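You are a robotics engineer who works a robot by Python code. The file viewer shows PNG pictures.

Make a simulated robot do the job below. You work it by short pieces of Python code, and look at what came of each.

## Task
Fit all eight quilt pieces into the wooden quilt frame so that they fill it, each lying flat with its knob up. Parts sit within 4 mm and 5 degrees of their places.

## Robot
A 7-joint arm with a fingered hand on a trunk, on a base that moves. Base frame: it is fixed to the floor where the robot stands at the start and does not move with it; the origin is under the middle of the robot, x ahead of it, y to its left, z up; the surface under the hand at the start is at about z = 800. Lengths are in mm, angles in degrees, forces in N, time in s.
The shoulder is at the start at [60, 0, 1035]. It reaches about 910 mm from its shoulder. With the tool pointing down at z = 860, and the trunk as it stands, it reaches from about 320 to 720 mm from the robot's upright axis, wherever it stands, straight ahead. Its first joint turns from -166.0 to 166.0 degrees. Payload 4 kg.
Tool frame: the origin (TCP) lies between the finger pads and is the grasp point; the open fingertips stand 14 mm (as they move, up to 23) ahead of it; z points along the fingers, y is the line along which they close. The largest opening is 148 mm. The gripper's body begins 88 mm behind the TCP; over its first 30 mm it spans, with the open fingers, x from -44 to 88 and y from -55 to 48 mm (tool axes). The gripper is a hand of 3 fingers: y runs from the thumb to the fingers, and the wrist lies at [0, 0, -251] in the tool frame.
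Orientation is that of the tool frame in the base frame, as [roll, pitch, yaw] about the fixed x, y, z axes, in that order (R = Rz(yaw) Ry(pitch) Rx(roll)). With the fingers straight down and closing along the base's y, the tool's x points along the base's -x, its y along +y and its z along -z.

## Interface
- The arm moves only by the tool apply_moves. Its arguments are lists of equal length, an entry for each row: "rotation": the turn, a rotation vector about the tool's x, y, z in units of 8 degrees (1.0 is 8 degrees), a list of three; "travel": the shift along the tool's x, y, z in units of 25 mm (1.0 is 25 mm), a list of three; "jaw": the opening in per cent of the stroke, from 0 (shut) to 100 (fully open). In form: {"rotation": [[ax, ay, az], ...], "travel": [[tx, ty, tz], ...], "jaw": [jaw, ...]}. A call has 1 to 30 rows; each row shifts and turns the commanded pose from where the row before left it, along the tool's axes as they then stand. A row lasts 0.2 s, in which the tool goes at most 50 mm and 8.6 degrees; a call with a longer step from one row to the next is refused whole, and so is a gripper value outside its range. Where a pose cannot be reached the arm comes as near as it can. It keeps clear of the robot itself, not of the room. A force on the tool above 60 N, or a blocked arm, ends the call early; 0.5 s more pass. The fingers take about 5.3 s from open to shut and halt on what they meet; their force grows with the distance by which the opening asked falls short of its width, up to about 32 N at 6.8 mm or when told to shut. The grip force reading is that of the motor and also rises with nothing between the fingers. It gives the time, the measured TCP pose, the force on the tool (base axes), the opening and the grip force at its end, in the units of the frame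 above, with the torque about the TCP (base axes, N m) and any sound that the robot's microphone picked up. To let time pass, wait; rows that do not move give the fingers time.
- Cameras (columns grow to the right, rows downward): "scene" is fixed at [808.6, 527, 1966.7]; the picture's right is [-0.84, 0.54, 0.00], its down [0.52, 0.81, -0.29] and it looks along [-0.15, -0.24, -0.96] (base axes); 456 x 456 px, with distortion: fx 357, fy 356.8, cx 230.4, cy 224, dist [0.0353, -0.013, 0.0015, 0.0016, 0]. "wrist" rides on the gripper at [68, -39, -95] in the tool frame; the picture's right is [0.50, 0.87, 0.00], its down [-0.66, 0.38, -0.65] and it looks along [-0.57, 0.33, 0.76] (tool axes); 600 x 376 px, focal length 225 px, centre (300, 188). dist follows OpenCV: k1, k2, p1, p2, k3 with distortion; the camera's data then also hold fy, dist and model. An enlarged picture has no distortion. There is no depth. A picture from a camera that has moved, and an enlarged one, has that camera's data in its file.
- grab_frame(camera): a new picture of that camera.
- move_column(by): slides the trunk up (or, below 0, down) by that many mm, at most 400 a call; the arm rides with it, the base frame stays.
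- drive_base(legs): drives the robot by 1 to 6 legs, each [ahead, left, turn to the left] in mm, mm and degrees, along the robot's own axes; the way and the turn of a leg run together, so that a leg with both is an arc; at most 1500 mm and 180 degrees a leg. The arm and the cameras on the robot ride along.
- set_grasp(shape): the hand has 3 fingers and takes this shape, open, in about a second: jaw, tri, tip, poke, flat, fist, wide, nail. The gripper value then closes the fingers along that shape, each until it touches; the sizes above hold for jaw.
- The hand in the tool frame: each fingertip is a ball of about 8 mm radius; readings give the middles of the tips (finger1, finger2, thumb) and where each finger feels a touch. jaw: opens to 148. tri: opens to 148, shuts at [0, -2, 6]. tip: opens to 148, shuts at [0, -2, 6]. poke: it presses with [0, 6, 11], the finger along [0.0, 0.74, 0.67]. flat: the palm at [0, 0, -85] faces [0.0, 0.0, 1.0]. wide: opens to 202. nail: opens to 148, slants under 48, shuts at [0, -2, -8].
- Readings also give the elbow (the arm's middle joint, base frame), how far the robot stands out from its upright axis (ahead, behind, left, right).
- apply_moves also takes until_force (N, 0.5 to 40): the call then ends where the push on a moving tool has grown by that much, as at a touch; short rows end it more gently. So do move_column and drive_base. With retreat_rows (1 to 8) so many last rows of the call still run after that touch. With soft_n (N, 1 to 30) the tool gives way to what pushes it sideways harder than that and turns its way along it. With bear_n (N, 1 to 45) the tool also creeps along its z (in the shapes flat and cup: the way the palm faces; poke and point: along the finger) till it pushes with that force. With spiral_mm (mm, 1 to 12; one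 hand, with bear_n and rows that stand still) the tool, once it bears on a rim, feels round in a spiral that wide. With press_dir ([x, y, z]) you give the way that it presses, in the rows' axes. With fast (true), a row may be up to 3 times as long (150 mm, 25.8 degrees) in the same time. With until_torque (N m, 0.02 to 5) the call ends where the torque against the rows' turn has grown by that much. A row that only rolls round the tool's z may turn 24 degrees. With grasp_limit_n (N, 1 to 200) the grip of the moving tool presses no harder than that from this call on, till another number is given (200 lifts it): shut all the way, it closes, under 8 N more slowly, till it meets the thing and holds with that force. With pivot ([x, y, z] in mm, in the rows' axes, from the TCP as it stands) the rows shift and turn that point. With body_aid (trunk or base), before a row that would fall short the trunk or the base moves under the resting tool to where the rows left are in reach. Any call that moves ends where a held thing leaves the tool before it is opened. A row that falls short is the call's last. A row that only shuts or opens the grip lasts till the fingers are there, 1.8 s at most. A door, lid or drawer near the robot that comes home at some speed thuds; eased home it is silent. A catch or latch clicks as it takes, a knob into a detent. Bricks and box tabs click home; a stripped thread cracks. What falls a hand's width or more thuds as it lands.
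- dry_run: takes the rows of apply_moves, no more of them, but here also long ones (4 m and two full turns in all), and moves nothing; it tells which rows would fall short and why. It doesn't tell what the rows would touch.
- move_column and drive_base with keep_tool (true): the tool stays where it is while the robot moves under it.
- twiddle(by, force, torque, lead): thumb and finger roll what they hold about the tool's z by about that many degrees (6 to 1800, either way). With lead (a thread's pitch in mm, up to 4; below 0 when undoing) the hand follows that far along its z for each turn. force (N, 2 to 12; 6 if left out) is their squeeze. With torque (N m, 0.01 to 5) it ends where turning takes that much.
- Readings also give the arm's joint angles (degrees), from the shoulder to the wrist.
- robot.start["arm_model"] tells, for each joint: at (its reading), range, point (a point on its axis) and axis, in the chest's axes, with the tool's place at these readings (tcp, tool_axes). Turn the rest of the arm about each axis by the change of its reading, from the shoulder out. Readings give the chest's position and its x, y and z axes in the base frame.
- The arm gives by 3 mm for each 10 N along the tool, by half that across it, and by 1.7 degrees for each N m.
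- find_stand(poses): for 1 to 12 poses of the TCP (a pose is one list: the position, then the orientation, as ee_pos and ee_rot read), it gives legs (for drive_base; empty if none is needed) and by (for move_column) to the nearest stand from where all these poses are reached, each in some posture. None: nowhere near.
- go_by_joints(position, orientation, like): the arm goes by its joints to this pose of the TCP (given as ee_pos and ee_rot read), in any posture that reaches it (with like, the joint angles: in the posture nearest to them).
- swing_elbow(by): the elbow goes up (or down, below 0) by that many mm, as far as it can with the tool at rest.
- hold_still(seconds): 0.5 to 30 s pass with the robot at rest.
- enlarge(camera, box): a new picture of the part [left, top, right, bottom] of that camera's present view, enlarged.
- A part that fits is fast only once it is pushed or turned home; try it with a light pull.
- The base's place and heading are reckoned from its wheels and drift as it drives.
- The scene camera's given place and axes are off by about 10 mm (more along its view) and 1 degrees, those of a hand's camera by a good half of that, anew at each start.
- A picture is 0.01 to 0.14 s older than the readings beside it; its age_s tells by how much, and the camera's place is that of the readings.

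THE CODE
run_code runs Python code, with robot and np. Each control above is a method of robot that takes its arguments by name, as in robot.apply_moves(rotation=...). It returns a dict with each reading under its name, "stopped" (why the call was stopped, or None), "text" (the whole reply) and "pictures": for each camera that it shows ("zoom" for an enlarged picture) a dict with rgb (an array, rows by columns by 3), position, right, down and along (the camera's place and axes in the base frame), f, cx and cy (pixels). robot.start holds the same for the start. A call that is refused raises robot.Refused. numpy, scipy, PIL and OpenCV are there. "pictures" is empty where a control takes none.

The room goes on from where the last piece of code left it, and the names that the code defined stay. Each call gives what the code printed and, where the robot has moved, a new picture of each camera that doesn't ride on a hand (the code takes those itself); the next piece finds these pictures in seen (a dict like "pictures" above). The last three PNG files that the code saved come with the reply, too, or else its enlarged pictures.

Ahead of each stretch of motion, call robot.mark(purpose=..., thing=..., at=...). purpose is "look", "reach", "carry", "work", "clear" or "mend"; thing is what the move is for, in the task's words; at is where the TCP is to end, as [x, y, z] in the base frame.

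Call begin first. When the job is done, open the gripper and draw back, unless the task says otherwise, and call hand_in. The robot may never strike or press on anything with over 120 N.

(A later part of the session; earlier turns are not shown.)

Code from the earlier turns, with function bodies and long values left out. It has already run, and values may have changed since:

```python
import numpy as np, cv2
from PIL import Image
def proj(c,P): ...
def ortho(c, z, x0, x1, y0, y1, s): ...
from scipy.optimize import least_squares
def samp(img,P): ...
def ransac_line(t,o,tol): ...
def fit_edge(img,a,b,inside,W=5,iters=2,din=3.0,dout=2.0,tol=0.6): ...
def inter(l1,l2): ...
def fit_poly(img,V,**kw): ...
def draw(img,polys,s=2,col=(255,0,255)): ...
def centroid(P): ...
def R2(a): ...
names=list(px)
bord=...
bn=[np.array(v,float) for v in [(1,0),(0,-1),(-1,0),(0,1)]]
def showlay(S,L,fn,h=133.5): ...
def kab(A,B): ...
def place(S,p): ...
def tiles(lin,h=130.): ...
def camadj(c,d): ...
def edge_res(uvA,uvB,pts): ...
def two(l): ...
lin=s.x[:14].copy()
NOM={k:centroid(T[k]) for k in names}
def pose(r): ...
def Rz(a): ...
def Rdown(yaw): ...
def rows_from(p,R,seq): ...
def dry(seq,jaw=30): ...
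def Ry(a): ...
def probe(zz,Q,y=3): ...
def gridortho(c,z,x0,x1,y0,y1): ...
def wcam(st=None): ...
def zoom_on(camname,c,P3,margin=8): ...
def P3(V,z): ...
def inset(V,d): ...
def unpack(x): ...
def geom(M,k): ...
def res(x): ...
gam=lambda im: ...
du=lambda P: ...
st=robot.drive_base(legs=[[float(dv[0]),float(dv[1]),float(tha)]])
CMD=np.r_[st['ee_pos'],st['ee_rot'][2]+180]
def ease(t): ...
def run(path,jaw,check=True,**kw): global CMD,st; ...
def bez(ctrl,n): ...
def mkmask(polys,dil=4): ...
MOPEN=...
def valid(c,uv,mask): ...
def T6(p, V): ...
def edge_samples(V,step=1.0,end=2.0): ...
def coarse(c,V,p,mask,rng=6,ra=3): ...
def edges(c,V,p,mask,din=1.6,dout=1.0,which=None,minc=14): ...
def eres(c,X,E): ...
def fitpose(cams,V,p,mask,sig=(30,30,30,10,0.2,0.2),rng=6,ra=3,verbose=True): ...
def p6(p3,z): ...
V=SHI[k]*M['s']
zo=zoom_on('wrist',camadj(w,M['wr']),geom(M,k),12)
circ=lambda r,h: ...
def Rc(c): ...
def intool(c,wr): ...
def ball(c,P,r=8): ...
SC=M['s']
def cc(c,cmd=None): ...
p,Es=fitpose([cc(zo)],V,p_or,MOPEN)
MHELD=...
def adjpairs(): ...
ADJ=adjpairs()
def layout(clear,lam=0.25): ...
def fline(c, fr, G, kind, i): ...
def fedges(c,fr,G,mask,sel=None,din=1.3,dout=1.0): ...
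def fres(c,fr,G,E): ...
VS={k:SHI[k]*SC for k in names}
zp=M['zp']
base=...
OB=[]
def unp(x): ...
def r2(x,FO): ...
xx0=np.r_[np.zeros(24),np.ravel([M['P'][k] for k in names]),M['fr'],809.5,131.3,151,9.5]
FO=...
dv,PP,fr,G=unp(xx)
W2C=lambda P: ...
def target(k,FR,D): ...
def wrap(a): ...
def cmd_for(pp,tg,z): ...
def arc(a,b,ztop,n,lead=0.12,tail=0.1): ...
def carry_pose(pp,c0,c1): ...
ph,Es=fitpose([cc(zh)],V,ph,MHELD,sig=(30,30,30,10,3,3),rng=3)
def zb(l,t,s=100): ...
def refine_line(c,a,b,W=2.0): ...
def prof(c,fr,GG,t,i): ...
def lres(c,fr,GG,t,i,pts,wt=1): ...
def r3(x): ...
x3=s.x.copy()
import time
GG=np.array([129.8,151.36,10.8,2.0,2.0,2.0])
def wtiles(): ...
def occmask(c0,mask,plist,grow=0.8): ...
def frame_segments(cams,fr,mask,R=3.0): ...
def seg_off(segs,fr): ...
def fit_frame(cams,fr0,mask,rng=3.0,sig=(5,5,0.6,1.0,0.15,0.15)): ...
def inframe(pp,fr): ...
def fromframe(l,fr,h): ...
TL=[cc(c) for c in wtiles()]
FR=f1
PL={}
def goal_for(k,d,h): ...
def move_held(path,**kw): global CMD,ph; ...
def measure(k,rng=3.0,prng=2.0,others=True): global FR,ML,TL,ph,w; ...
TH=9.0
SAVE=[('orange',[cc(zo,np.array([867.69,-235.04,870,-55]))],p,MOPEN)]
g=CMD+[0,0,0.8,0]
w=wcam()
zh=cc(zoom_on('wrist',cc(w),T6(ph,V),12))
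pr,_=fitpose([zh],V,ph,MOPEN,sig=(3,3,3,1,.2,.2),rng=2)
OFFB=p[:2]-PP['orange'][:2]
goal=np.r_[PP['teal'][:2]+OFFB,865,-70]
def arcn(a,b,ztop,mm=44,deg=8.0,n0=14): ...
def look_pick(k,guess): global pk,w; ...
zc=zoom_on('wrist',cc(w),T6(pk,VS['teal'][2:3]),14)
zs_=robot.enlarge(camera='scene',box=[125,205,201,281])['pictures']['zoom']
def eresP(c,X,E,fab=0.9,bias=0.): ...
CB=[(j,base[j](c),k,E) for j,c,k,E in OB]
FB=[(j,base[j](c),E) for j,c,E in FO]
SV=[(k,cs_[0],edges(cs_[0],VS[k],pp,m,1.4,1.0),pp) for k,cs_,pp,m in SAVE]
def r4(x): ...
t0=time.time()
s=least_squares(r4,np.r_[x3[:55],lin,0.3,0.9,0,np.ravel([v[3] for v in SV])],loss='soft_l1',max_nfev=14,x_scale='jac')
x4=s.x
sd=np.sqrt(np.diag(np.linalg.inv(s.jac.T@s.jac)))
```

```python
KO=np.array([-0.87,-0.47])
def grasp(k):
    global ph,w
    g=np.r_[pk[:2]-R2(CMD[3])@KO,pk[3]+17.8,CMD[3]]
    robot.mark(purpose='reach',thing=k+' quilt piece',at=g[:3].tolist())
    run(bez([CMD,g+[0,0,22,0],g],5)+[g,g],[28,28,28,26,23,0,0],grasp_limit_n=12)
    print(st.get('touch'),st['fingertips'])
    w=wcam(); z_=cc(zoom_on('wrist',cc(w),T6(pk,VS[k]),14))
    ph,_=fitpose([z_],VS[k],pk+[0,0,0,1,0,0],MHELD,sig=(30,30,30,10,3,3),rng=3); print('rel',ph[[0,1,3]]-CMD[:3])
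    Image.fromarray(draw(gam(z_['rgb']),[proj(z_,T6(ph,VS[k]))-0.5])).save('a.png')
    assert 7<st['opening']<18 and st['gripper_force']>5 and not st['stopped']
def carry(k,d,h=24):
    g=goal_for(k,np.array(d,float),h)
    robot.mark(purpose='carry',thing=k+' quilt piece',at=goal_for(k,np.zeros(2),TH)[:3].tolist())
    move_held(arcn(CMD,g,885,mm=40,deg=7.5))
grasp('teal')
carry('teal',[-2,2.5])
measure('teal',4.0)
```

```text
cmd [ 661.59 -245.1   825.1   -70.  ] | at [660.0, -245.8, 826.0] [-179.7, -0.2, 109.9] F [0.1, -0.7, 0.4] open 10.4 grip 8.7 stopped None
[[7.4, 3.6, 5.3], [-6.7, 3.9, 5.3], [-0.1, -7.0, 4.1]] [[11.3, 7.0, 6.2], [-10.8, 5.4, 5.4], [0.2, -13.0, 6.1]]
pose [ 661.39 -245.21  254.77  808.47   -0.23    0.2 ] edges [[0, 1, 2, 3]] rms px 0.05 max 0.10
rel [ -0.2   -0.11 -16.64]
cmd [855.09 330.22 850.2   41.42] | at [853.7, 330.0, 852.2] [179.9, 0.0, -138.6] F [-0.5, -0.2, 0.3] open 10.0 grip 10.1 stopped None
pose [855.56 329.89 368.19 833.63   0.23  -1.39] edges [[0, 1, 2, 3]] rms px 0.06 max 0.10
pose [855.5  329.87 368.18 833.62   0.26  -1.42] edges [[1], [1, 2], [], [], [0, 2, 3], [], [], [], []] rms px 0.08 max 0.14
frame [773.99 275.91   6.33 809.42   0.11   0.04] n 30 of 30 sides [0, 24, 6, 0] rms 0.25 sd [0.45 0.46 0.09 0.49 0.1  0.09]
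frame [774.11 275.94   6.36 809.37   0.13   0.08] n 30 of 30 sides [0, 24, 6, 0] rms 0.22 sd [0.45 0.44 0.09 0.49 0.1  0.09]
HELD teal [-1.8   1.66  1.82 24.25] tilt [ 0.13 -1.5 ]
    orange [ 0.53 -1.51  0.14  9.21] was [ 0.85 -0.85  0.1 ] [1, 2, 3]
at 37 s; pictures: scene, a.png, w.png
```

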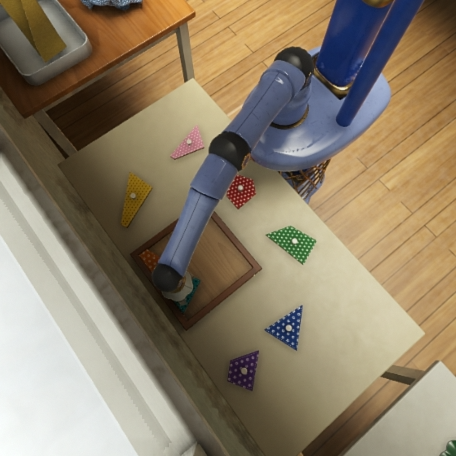

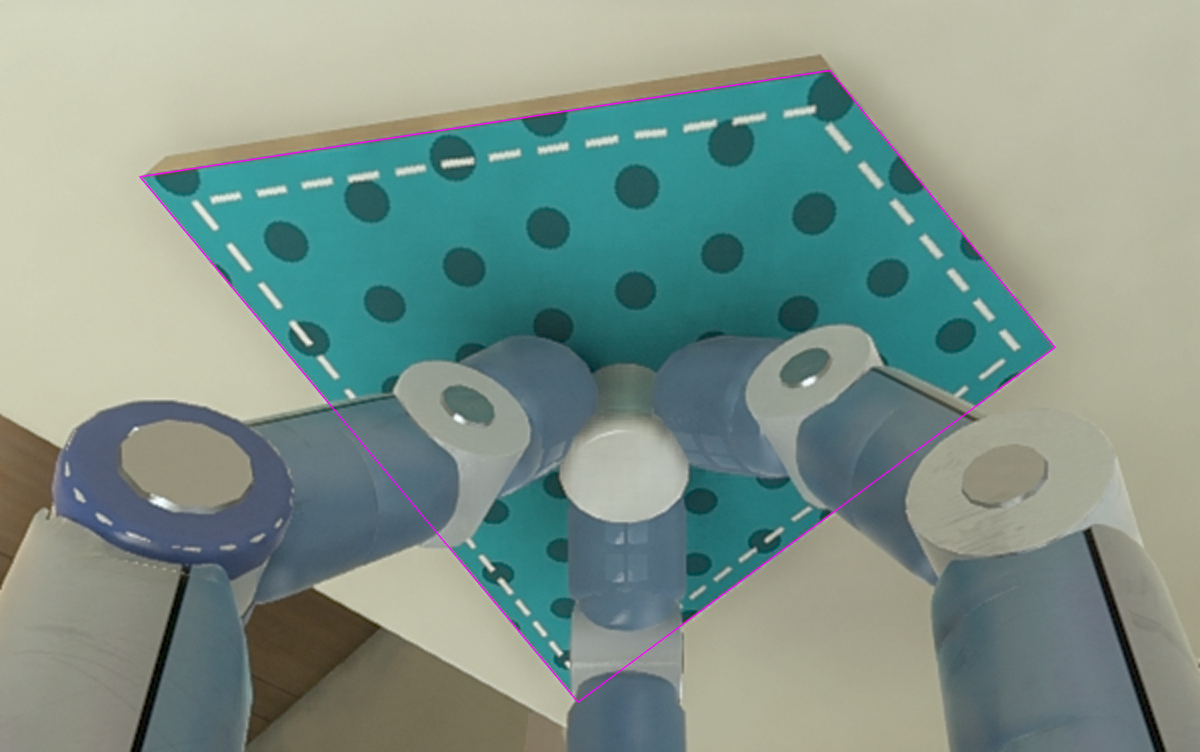

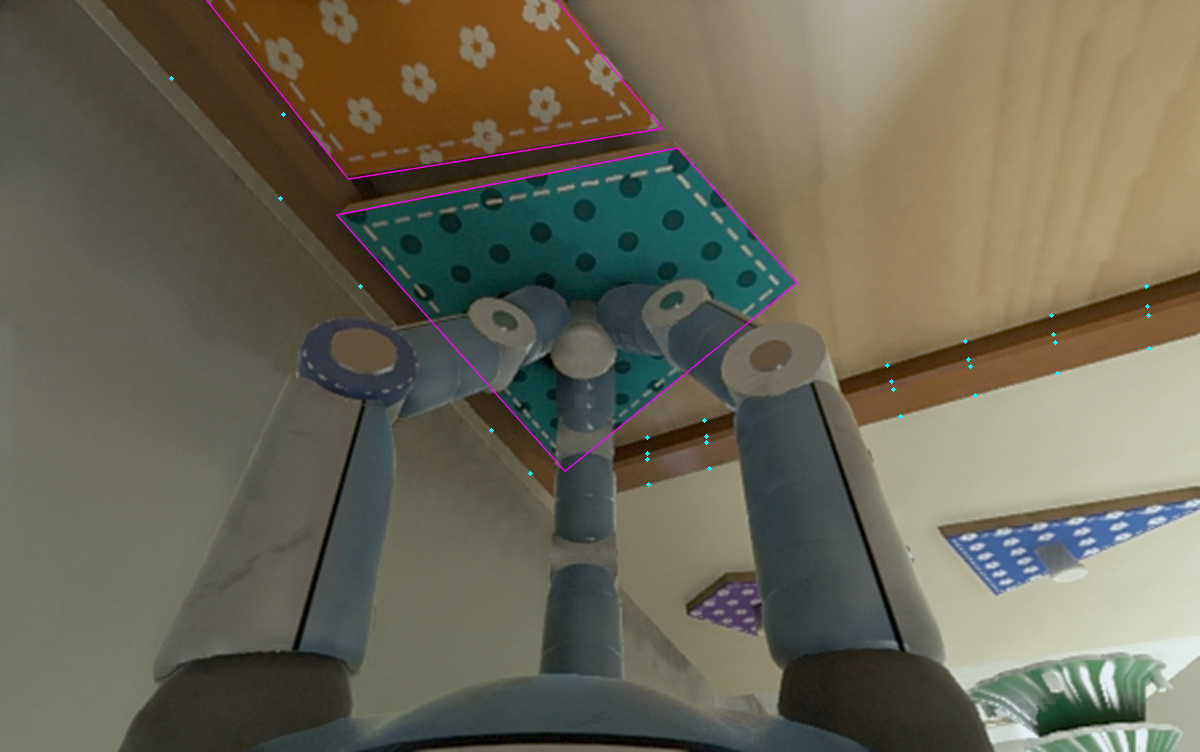

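```python
def joint(cams,use,fr0,mask,ps=(0.25,0.25,0.2),fsig=(5,5,0.6,1.0,0.15,0.15)):
    ks=list(PL); x=np.r_[fr0,np.ravel([PL[q] for q in ks])]; x0=x.copy(); x0[4:6]=0
    ob=np.array([s['s'][np.where(np.abs(s['s'])<1.5,s['g'],0).argmax()] for s in use])
    for it in range(3):
        Es={q:[edges(c,VS[q],fromframe(x[6+3*j:9+3*j],x[:6],TH),mask,*((1.8,1.5) if it==0 else (1.2,0.6))) for c in cams] for j,q in enumerate(ks)}
        def r(x):
            o=[seg_off(use,x[:6])-ob]
            for j,q in enumerate(ks):
                X=T6(fromframe(x[6+3*j:9+3*j],x[:6],TH),VS[q]); o+=[eres(c,X,E) for c,E in zip(cams,Es[q]) if E]
            return np.r_[np.concatenate(o)/0.3,(x-x0)/np.r_[fsig,np.tile(ps,len(ks))]]
        f_=least_squares(r,x,loss='soft_l1',max_nfev=25); x=f_.x
    sd=np.sqrt(np.diag(np.linalg.inv(f_.jac.T@f_.jac)))
    print('joint frame',x[:6],'sd',sd[:4],'med %.2f'%(np.median(np.abs(f_.fun[:-len(x)]))*.3))
    L={}
    for j,q in enumerate(ks):
        L[q]=x[6+3*j:9+3*j]; print('   ',q,L[q]-np.r_[NOM[q]*SC,0],'was',PL[q]-np.r_[NOM[q]*SC,0],sorted(set(e[0] for E in Es[q] for e in E)))
    return x[:6],L
import io,contextlib
def measure(k,rng=3.0,prng=2.0,new=True):
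    global w,ph,FR,TL,ML,zh
    if new:
        w=wcam(); TL=[cc(c) for c in wtiles()]; zh=cc(zoom_on('wrist',cc(w),T6(ph,VS[k]),12))
    c0=cc(w)
    ph,Es=fitpose([zh],VS[k],ph,MHELD,sig=(3,3,3,1,2,2),rng=prng,ra=3,verbose=False)
    ph,Es=fitpose(TL,VS[k],ph,MHELD,sig=(3,3,3,1,2,2),rng=0)
    with contextlib.redirect_stdout(io.StringIO()):
        for r_ in (rng,0.6):
            pl=[(q,fromframe(PL[q],FR,TH)) for q in PL]
            FR,use=fit_frame(TL,FR,occmask(c0,MHELD,[(k,ph)]+pl,0.3),r_)
    FR,ML=joint(TL,use,FR,occmask(c0,MHELD,[(k,ph)]))
    pl=[(q,fromframe(ML[q],FR,TH)) for q in PL]
    print('HELD',k,inframe(ph,FR)-np.r_[NOM[k]*SC,0,0],'tilt',ph[4:]-FR[4:])
    dn=lambda X:np.vstack([a+(b-a)*np.linspace(0,1,20)[:,None] for a,b in zip(X,np.roll(X,-1,0))])
    pf=lambda X:proj(c0,X[(X-c0['position'])@c0['along']>15])-0.5
    im=draw(gam(w['rgb']),[pf(dn(T6(ph,VS[k])))]+[u for u in [pf(dn(T6(pp,VS[q]))) for q,pp in pl] if len(u)>2])
    for s_ in use:
        u=proj(c0,T6(FR,s_['loc'][None]))[0]*2; cv2.circle(im,(int(u[0]),int(u[1])),2,(0,255,255),-1)
    Image.fromarray(im).save('w.png')
measure('teal',1.0)
g1=goal_for('teal',np.array([-1.5,1.2,0]),12); g2=goal_for('teal',np.array([1.2,-1.9,0]),9.7)
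move_held([np.r_[g1[:2],CMD[2]-2,g1[3]],g1+[0,0,5,0],g1,(g1+g2)/2-[0,0,0.5,0],g2],until_force=6)
measure('teal',1.5)
```

```text
pose [855.5  329.87 368.18 833.63   0.26  -1.42] edges [[1], [1, 2], [], [], [0, 2, 3], [], [], [], []] rms px 0.08 max 0.13
joint frame [773.34 275.33   6.23 810.17  -0.02  -0.05] sd [0.11 0.2  0.05 0.13] med 0.10
    orange [ 0.93 -0.85 -0.03] was [ 0.85 -0.85  0.1 ] [1, 2, 3]
HELD teal [-1.02  2.32  1.95 23.41] tilt [ 0.28 -1.37]
cmd [857.78 326.28 836.5   39.47] | at [856.7, 327.1, 836.4] [179.9, 0.0, -140.4] F [0.7, 0.0, -0.1] open 10.0 grip 9.6 stopped None
pose [857.91 326.17 366.2  819.98   0.24  -0.63] edges [[0, 1], [1, 2], [], [0], [0, 2, 3], [], [], [], []] rms px 0.21 max 0.48
joint frame [773.92 275.53   6.29 810.34   0.16   0.06] sd [0.15 0.27 0.06 0.16] med 0.11
    orange [ 0.42 -0.98  0.2 ] was [ 0.85 -0.85  0.1 ] [1, 3]
HELD teal [ 0.39 -1.82 -0.09  9.59] tilt [ 0.07 -0.69]
at 39 s; pictures: scene, w.png
```

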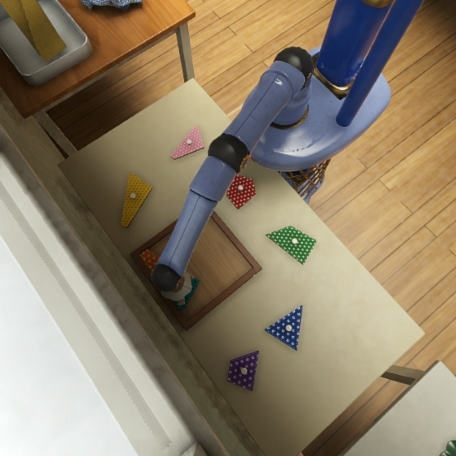

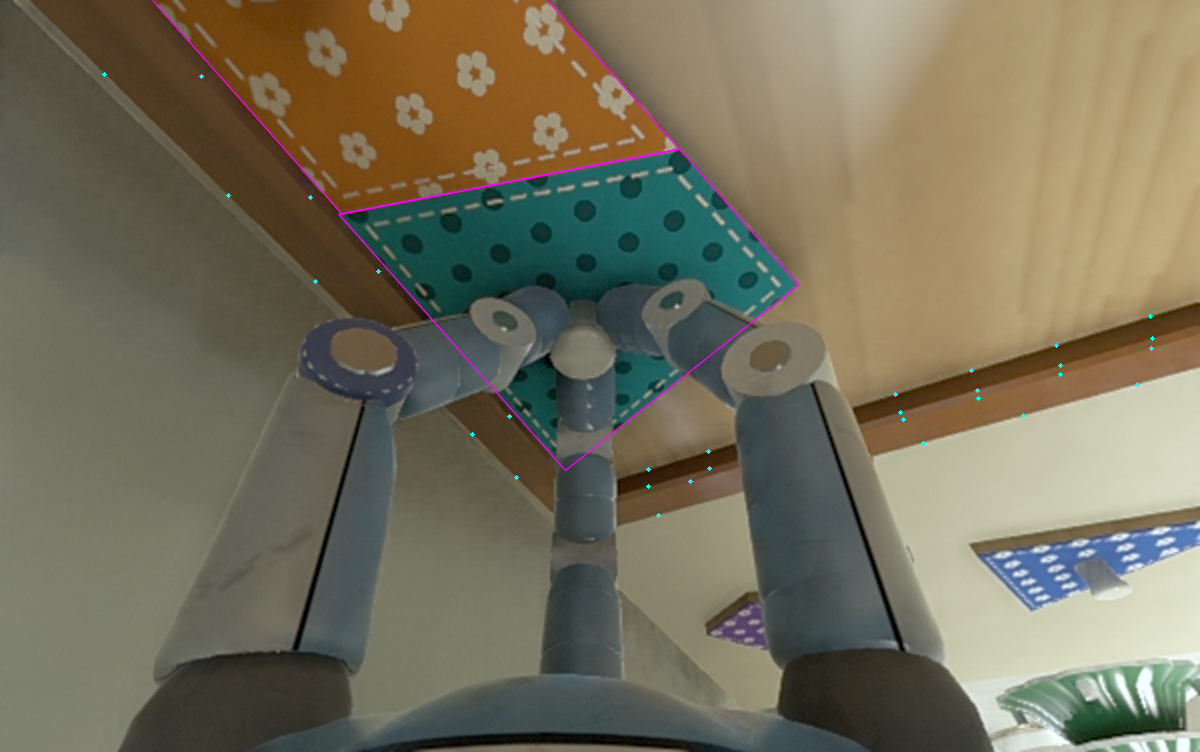

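```python
dv,PP,frS,_=unp(x3)
def release(k,nudge=(0,0,0)):
    robot.mark(purpose='clear',thing=k+' quilt piece',at=(CMD[:3]+[0,0,50]).tolist())
    PL[k]=inframe(ph,FR)[:3]+[nudge[0],nudge[1],0]
    g=CMD+np.r_[R2(FR[2])@np.array(nudge[:2]),nudge[2],0]
    run([g,g+[0,0,0.5,0],g+[0,0,1.2,0],g+[0,0,2.5,0]],[0,28,28,28])
def scene_check(update=True):
    global frS,SCT
    SCT=[camadj(base[0](robot.enlarge(camera='scene',box=[l,t,l+76,t+76])['pictures']['zoom']),dv[0]) for t in (190,264) for l in (122,196)]
    f_,use=fit_frame(SCT,frS,None,1.2,sig=(5,5,1,.05,.02,.02))
    use=[s for s in use if s['t']!='floor']
    f_,L=joint(SCT,use,f_,None,ps=(1,1,1),fsig=(5,5,1,.05,.02,.02)); frS=np.r_[f_[:3],frS[3],0,0]
    if update: PL.update(L)
    z_=robot.enlarge(camera='scene',box=[126,194,266,334])['pictures']['zoom']
    Image.fromarray(gam(np.vstack([np.hstack([SCT[0]['rgb'][:444,:444],SCT[1]['rgb'][:444]]),np.hstack([SCT[2]['rgb'][:,:444],SCT[3]['rgb']])]))).save('s.png')
def goto_pick(k,yaw,off):
    goal=np.r_[PP[k][:2]+off,865,yaw]
    robot.mark(purpose='reach',thing=k+' quilt piece',at=[goal[0],goal[1],825])
    run(arcn(CMD,goal,890),28)
    look_pick(k,np.r_[goal[:2],PP[k][2],807,0,0])
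release('teal',(0.4,0,-0.3))
goto_pick('yellow',10,OFFB)
print(frS); scene_check()
```

```text
cmd [858.18 326.32 838.7   39.47] | at [857.3, 325.6, 838.9] [180.0, 0.1, -140.4] F [-1.0, 0.5, -0.1] open 42.6 grip 0.1 stopped None
cmd [837.79 -31.83 865.    10.  ] | at [837.9, -31.7, 865.4] [179.9, 0.1, -169.8] F [0.4, 0.2, 1.0] open 42.3 grip 0.0 stopped None
pose [835.92 -30.09  29.99 807.21  -0.01   0.01] edges [[0, 1, 3]] rms px 0.02 max 0.03
guess [837.79 -31.83  29.98 807.     0.     0.  ]
[775.21 271.14   6.2  809.97   0.     0.  ]
frame [775.21 271.22   6.21 810.13  -0.17  -0.02] n 178 of 195 sides [49, 40, 49, 40] rms 0.26 sd [0.02 0.03 0.01 0.14 0.05 0.03]
joint frame [775.19 271.22   6.21 810.15  -0.16  -0.01] sd [0.02 0.03 0.01 0.06] med 0.14
    orange [ 0.58 -0.78  0.07] was [ 0.85 -0.85  0.1 ] [0, 1, 2, 3]
    teal [ 0.77 -1.66  0.17] was [ 0.79 -1.82 -0.09] [0, 1, 2, 3]
at 44 s; pictures: scene, a.png, s.png
```

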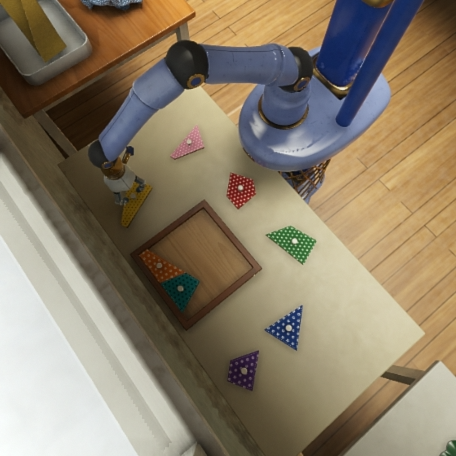

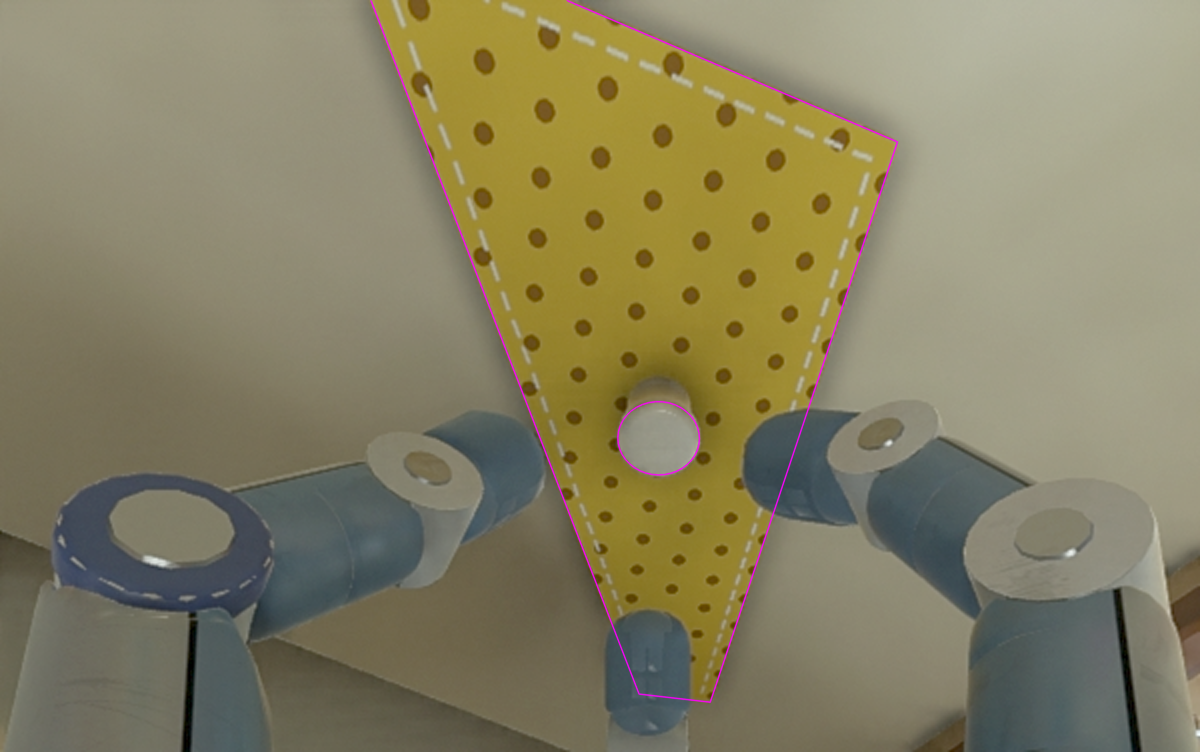

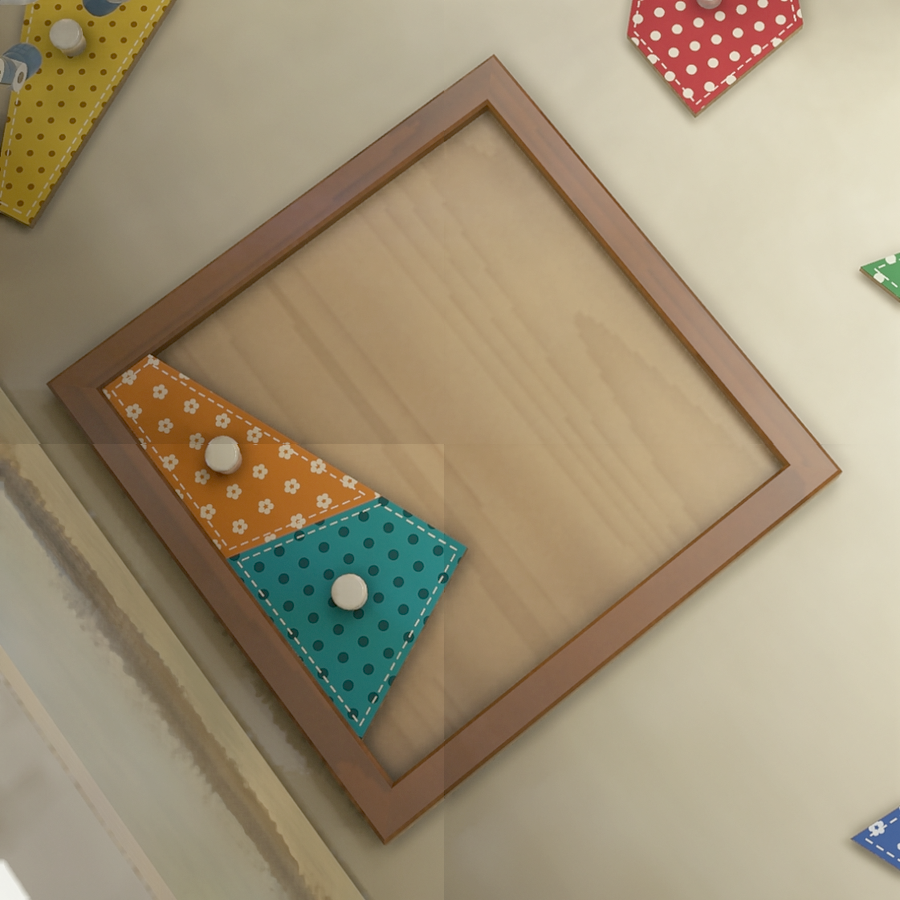

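```python
KO=np.array([-0.45,-0.35])
def grasp(k,dyaw=0):
    global ph,w
    g=np.r_[pk[:2]-R2(CMD[3]+dyaw)@KO,pk[3]+17.8,CMD[3]+dyaw]
    robot.mark(purpose='reach',thing=k+' quilt piece',at=g[:3].tolist())
    run(bez([CMD,g+[0,0,22,0],g],5)+[g,g],[28,28,28,26,23,0,0],grasp_limit_n=12)
    print(st.get('touch'),st['fingertips'])
    w=wcam(); z_=cc(zoom_on('wrist',cc(w),T6(pk,VS[k]),14))
    ph,_=fitpose([z_],VS[k],pk+[0,0,0,1,0,0],MHELD,sig=(30,30,30,1,2,2),rng=3); print('rel',ph[[0,1,3]]-CMD[:3])
    Image.fromarray(draw(gam(z_['rgb']),[proj(z_,T6(ph,VS[k]))-0.5])).save('a.png')
    assert 7<st['opening']<18 and st['gripper_force']>5 and not st['stopped']
grasp('yellow',-15)
carry('yellow',[-5,-1.8])
measure('yellow',4.0)
```

```text
cmd [836.4  -29.78 825.01  -5.  ] | at [836.6, -31.6, 825.3] [-180.0, 0.1, 175.0] F [0.4, -0.6, -0.8] open 12.7 grip 12.2 stopped None
[[7.5, 3.9, 5.5], [-6.0, 3.8, 5.2], [1.5, -8.0, 3.8]] [[10.7, 7.1, 4.3], [-9.4, 5.8, 5.5], [0.3, -12.9, 4.8]]
pose [836.1  -29.45  29.11 808.88  -0.46   0.07] edges [[0, 1, 2, 3]] rms px 0.22 max 0.38
rel [ -0.3    0.34 -16.13]
cmd [785.34 368.91 850.72 -27.82] | at [785.8, 368.3, 851.2] [179.9, 0.2, 152.4] F [0.3, -0.4, -0.6] open 12.7 grip 11.9 stopped None
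pose [785.29 369.47   6.62 835.17  -0.19  -0.35] edges [[0, 3], [0, 1], [], [], [1, 3], [], [], [2], []] rms px 0.11 max 0.26
joint frame [773.08 275.8    6.04 810.54  -0.01  -0.04] sd [0.13 0.05 0.02 0.09] med 0.06
    orange [ 0.5  -0.6   0.07] was [ 0.58 -0.78  0.07] [0, 1, 3]
    teal [ 0.41 -1.66  0.13] was [ 0.77 -1.66  0.17] [0]
HELD yellow [-4.43 -2.02  0.57 24.63] tilt [-0.18 -0.31]
at 52 s; pictures: scene, a.png, w.png
```

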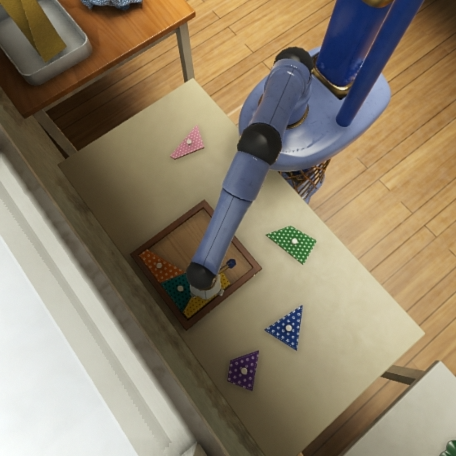

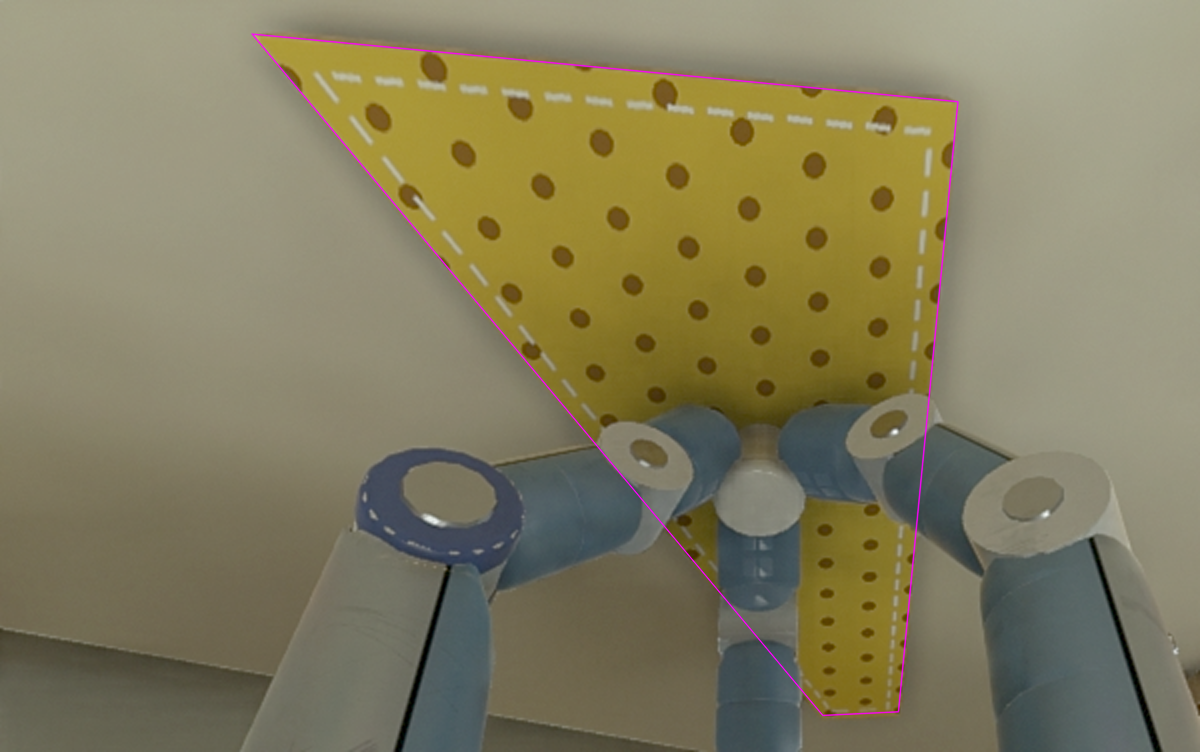

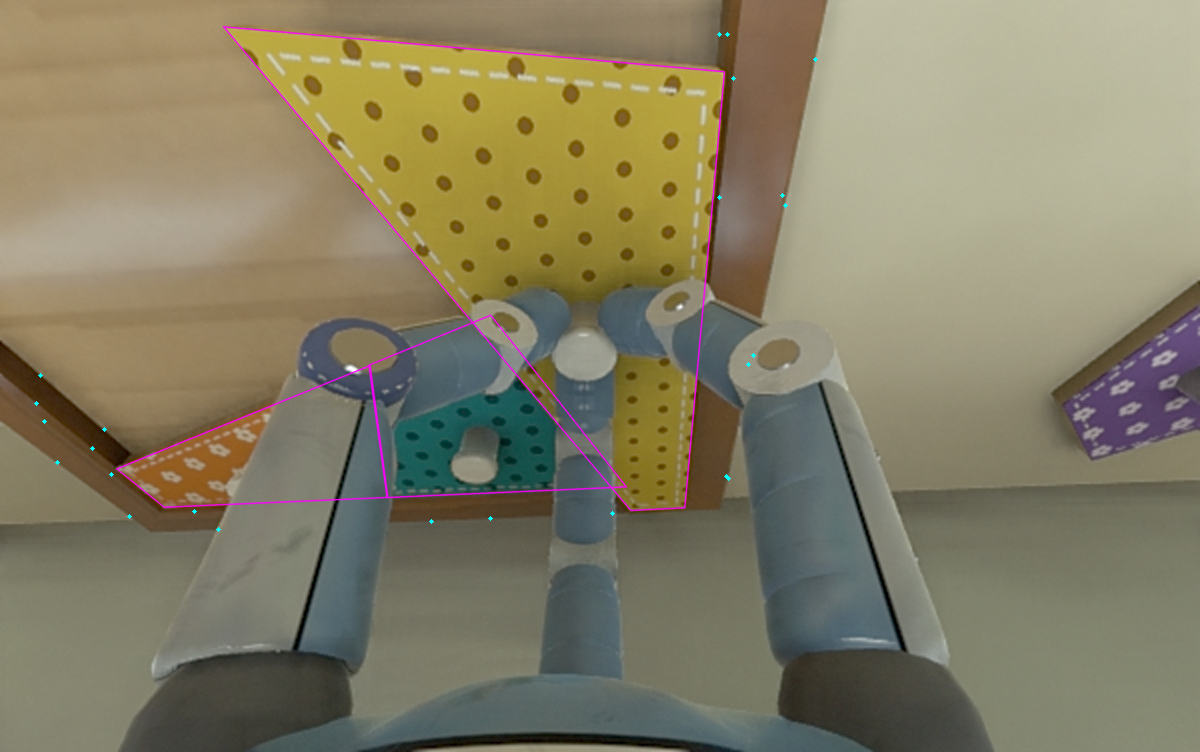

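```python
def lower_slide(k,d1,d2,h=9.6):
    g1=goal_for(k,np.array(d1,float),12); g2=goal_for(k,np.array(d2,float),h)
    move_held([np.r_[g1[:2],CMD[2]-2,g1[3]],g1+[0,0,5,0],g1,(g1+g2)/2-[0,0,0.5,0],g2],until_force=6)
    measure(k,1.5)
lower_slide('yellow',[-4,-1.5,0],[1.3,1.2,0])
```

```text
cmd [790.71 372.71 835.7  -28.39] | at [789.4, 371.6, 836.5] [179.9, 0.2, 151.6] F [1.0, -1.4, -1.1] open 12.7 grip 12.7 stopped None
pose [790.6  373.11   6.21 820.3    0.34   0.1 ] edges [[0, 3], [0, 1], [], [], [1, 3], [], [], [2], []] rms px 0.10 max 0.21
joint frame [774.   276.17   6.2  810.64   0.     0.06] sd [0.12 0.05 0.02 0.1 ] med 0.06
    orange [ 0.52 -0.52  0.09] was [ 0.58 -0.78  0.07] [0, 1, 3]
    teal [ 0.39 -1.78  0.16] was [ 0.77 -1.66  0.17] [0, 3]
HELD yellow [0.5  0.71 0.01 9.68] tilt [0.34 0.04]
at 53 s; pictures: scene, w.png
```

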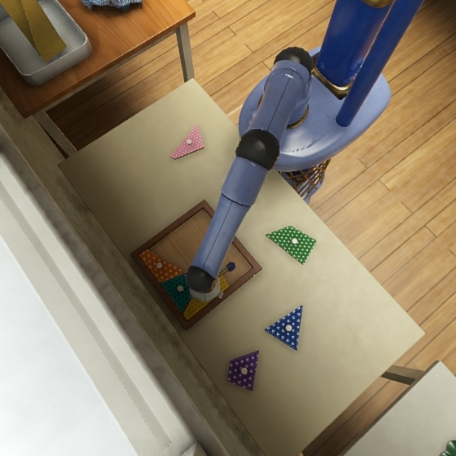

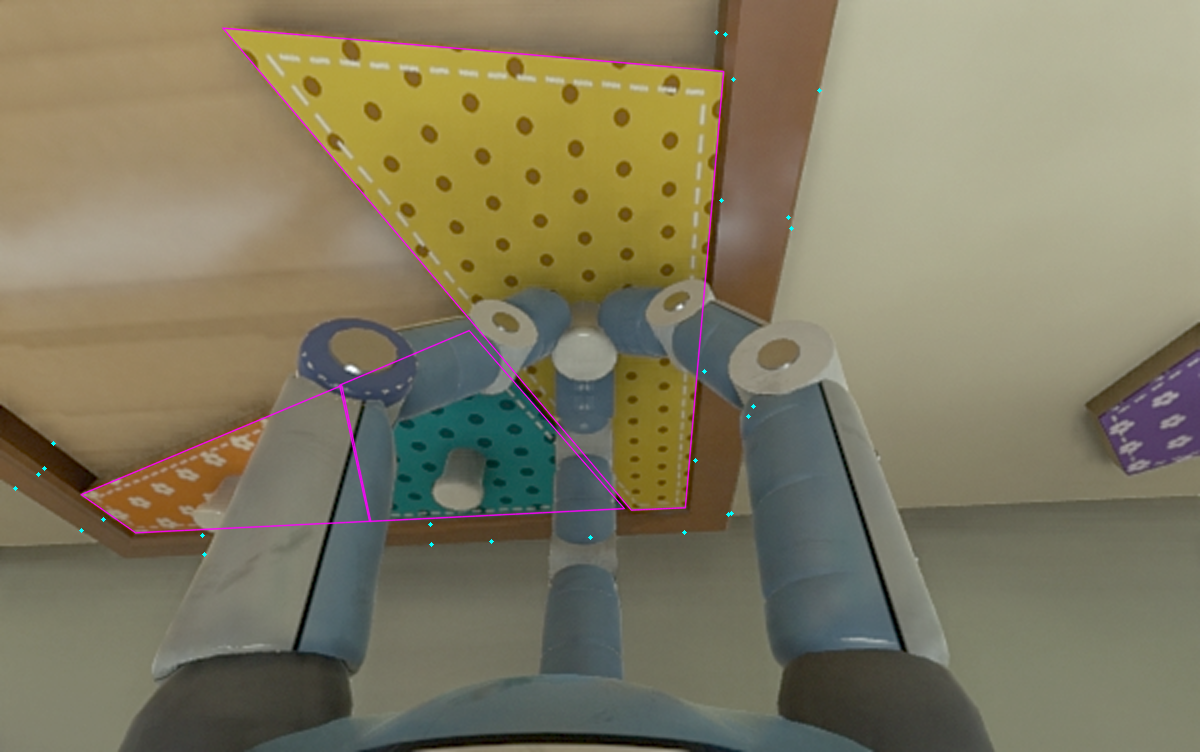

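```python
release('yellow',(0.3,0,-0.3))
goto_pick('green',-95,np.array([-1.5,4]))
scene_check()
```

```text
cmd [791.01 372.74 837.9  -28.39] | at [790.1, 371.0, 839.1] [179.9, 0.2, 151.6] F [-0.2, 0.0, 0.1] open 42.3 grip 0.1 stopped None
cmd [468.89 391.6  865.   -95.  ] | at [467.6, 390.7, 864.4] [-180.0, 0.0, 85.0] F [-0.5, 0.1, -0.3] open 42.3 grip 0.2 stopped None
pose [467.59 391.36  25.55 807.82  -0.11  -0.  ] edges [[0, 1, 2, 3]] rms px 0.13 max 0.25
guess [468.89 391.6   25.68 807.     0.     0.  ]
frame [775.2  271.22   6.21 810.19  -0.17  -0.01] n 174 of 195 sides [45, 40, 49, 40] rms 0.26 sd [0.02 0.04 0.01 0.14 0.05 0.02]
joint frame [775.18 271.23   6.21 810.22  -0.16  -0.01] sd [0.02 0.03 0.01 0.06] med 0.15
    orange [ 0.59 -0.78  0.07] was [ 0.58 -0.78  0.07] [0, 1, 2, 3]
    teal [ 0.76 -1.62  0.16] was [ 0.77 -1.66  0.17] [0, 1, 2, 3]
    yellow [0.63 0.78 0.07] was [0.8  0.71 0.01] [0, 1, 2, 3]
at 59 s; pictures: scene, a.png, s.png
```

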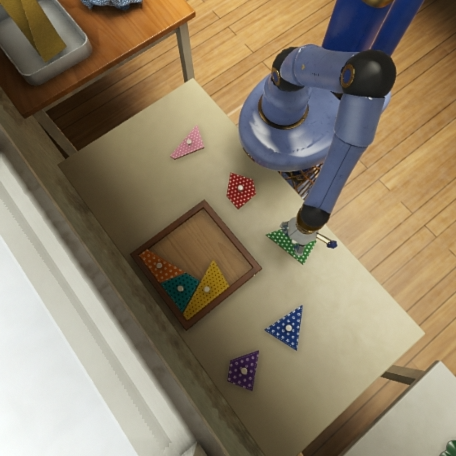

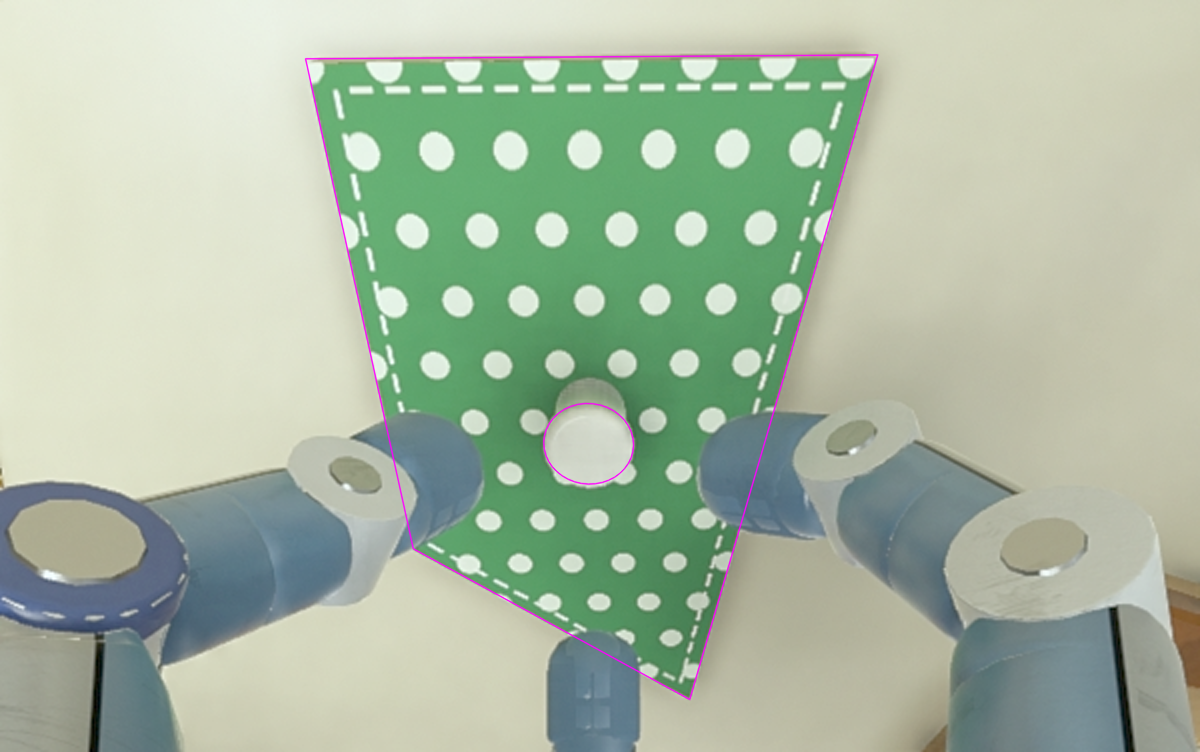

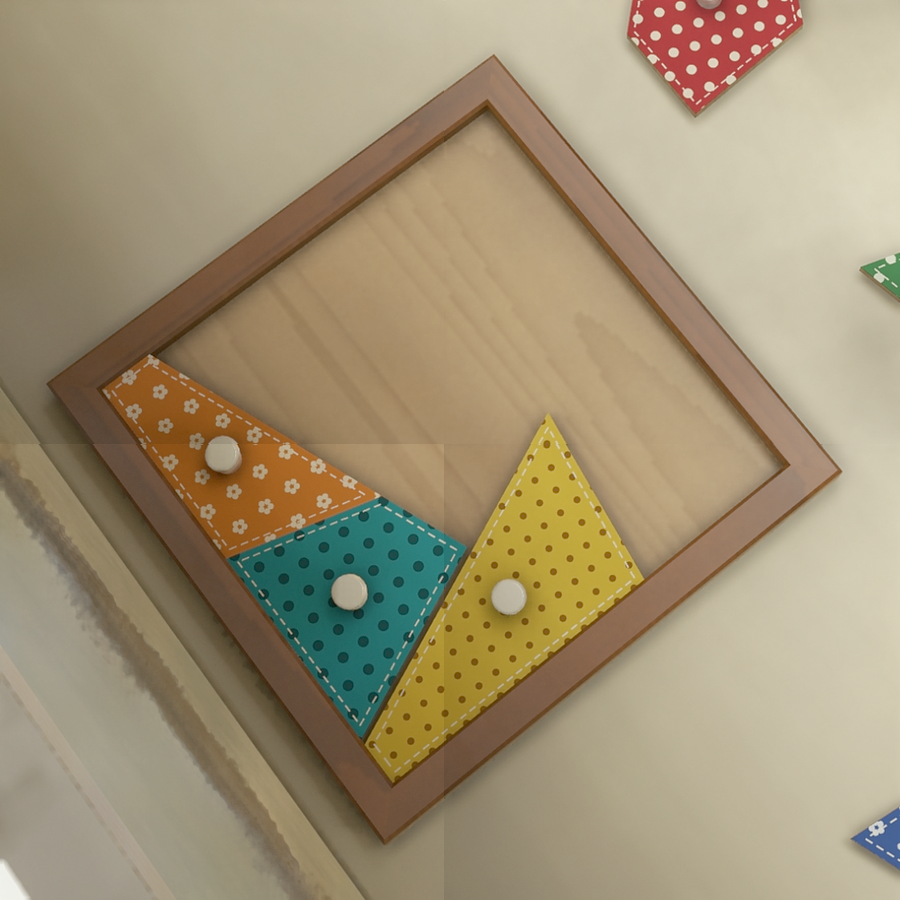

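```python
grasp('green')
carry('green',[0.2,-0.5,-0.5],23)
measure('green',4.0)
def gaps(k,l=None,L=None):
    L=L or ML; l=inframe(ph,FR)[:3] if l is None else l; P=place(VS[k],l); out={}
    for n,b in zip(bn,bord):
        for q,i in b:
            if q==k: out['wall%s'%n]=GG[0]-P[[i,(i+1)%len(P)]]@n
    for a,b,n,ia,ib in ADJ:
        if k not in (a,b): continue
        o,io_,ik=(b,ib,ia) if a==k else (a,ia,ib)
        if o not in L: continue
        Q=place(VS[o],L[o]); q0,q1=Q[io_],Q[(io_+1)%len(Q)]; Lq=np.linalg.norm(q1-q0); e=(q1-q0)/Lq; m=np.array([-e[1],e[0]])
        A=P[[(ik+1)%len(P),ik]]-q0; t=A@e; out[o]=np.interp(np.clip(t,0,Lq),t,A@m)
    return out
print(gaps('green'))
```

```text
cmd [467.9  390.88 825.62 -95.  ] | at [467.9, 390.3, 826.0] [-179.9, -0.1, 85.1] F [1.0, -0.2, -0.3] open 14.1 grip 12.5 stopped None
[[7.0, 4.0, 4.2], [-5.7, 3.4, 3.9], [-0.6, -8.1, 4.5]] [[11.3, 7.2, 5.3], [-9.8, 5.6, 5.1], [0.0, -12.7, 5.4]]
pose [467.61 391.28  24.72 809.93  -0.21   1.24] edges [[0, 1, 2, 3]] rms px 0.10 max 0.15
rel [ -0.29   0.4  -15.69]
cmd [ 683.43  332.54  849.43 -114.03] | at [681.5, 331.8, 849.1] [179.9, -0.1, 65.9] F [-0.2, 0.0, -1.2] open 14.1 grip 12.3 stopped None
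pose [683.35 332.8    5.3  833.79  -0.1    1.08] edges [[1], [1, 2, 3], [], [], [0, 1, 3], [], [], [], []] rms px 0.07 max 0.13
joint frame [773.51 274.75   6.09 810.62   0.04  -0.02] sd [0.04 0.03 0.02 0.04] med 0.11
    orange [ 0.37 -0.63  0.04] was [ 0.59 -0.78  0.07] [0, 1, 2, 3]
    teal [ 0.35 -1.64  0.14] was [ 0.76 -1.62  0.16] [0, 1, 2, 3]
    yellow [0.34 0.79 0.02] was [0.63 0.78 0.07] [1, 3]
HELD green [ 0.79  0.5  -0.79 23.15] tilt [-0.14  1.1 ]
{'wall[-1.  0.]': array([0.99, 2.36]), 'wall[0. 1.]': array([-0.41,  0.88]), 'yellow': array([ 0.58, -0.84])}
at 65 s; pictures: scene, a.png, w.png
```

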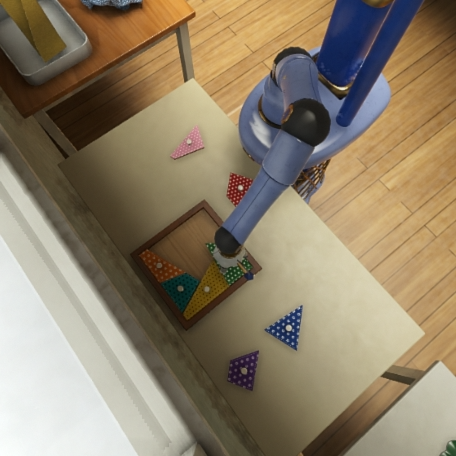

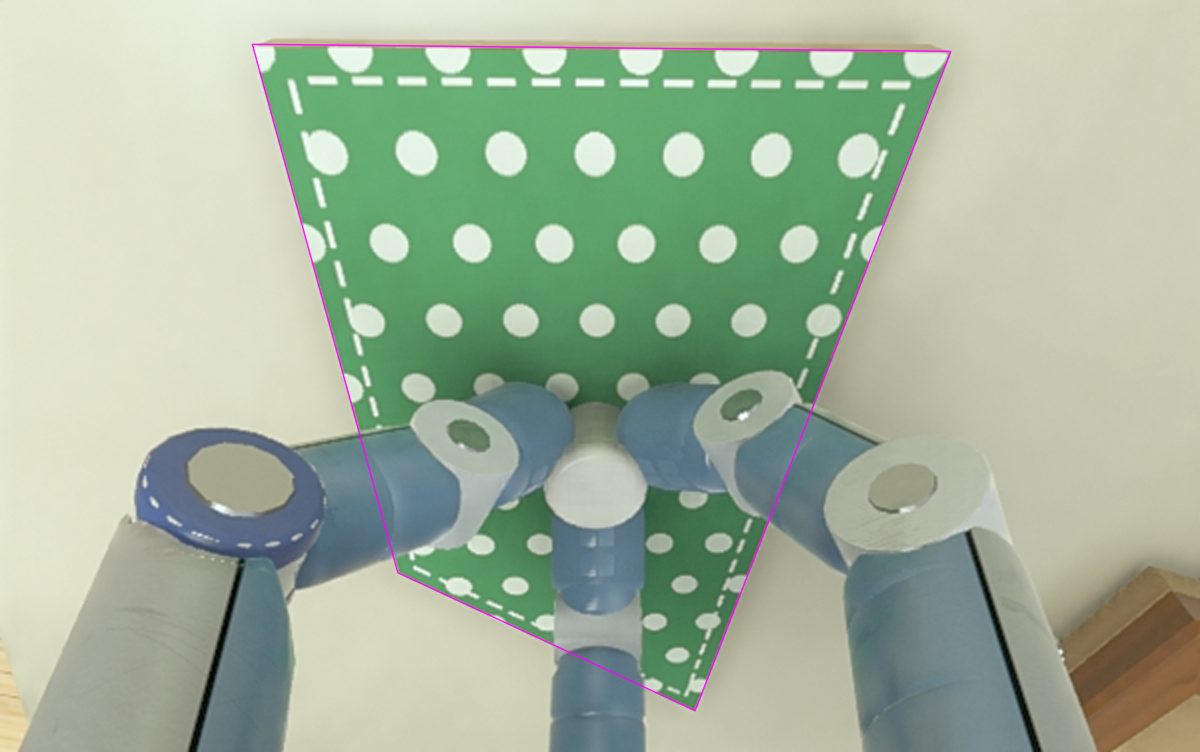

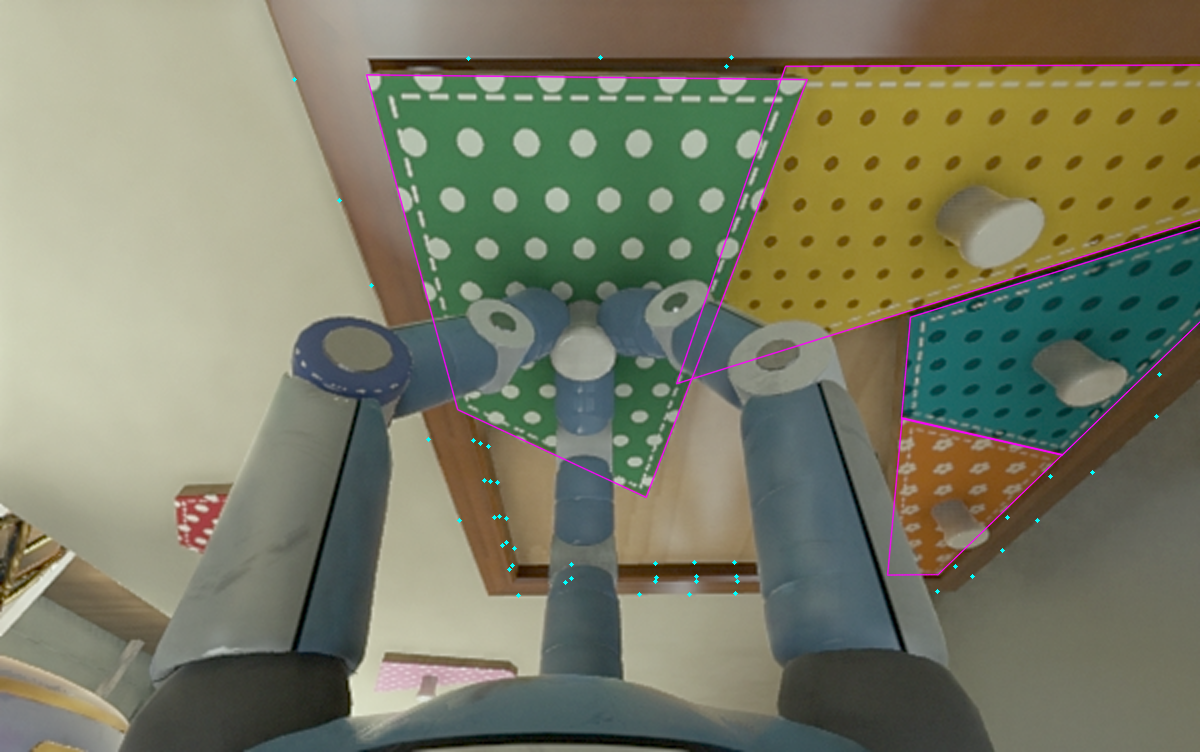

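```python
g=goal_for('green',np.array([-0.1,-0.4,0]),20.0)
move_held([g+[0,0,1,0],g])
measure('green',1.5); gp=gaps('green'); print(gp)
if min(v.min() for v in gp.values())>0.15:
    g=goal_for('green',np.array([-0.1,-0.4,0]),11.5); g2=goal_for('green',np.array([1.2,1.1,0]),9.6)
    move_held([g+[0,0,6,0],g+[0,0,3,0],g,g2],until_force=5)
    measure('green',1.5); print(gaps('green'))
```

```text
cmd [ 682.65  331.55  846.28 -113.24] | at [680.8, 330.2, 845.9] [179.9, 0.0, 66.8] F [0.1, 0.1, -0.9] open 13.7 grip 11.7 stopped None
pose [682.63 331.87   7.42 830.54  -0.41   0.43] edges [[1], [2, 3], [], [], [0, 1, 3], [], [], [], []] rms px 0.14 max 0.32
joint frame [773.37 274.72   6.13 810.49   0.02   0.02] sd [0.04 0.03 0.01 0.04] med 0.12
    orange [ 0.37 -0.65  0.04] was [ 0.59 -0.78  0.07] [1, 2, 3]
    teal [ 0.32 -1.6   0.19] was [ 0.76 -1.62  0.16] [0, 1, 2, 3]
    yellow [0.33 0.79 0.03] was [0.63 0.78 0.07] [1, 3]
HELD green [ 0.15 -0.28  1.29 20.  ] tilt [-0.43  0.41]
{'wall[-1.  0.]': array([ 1.69, -0.54]), 'wall[0. 1.]': array([ 2.01, -0.11]), 'yellow': array([-0.06,  2.17])}
at 66 s; pictures: scene, w.png
```

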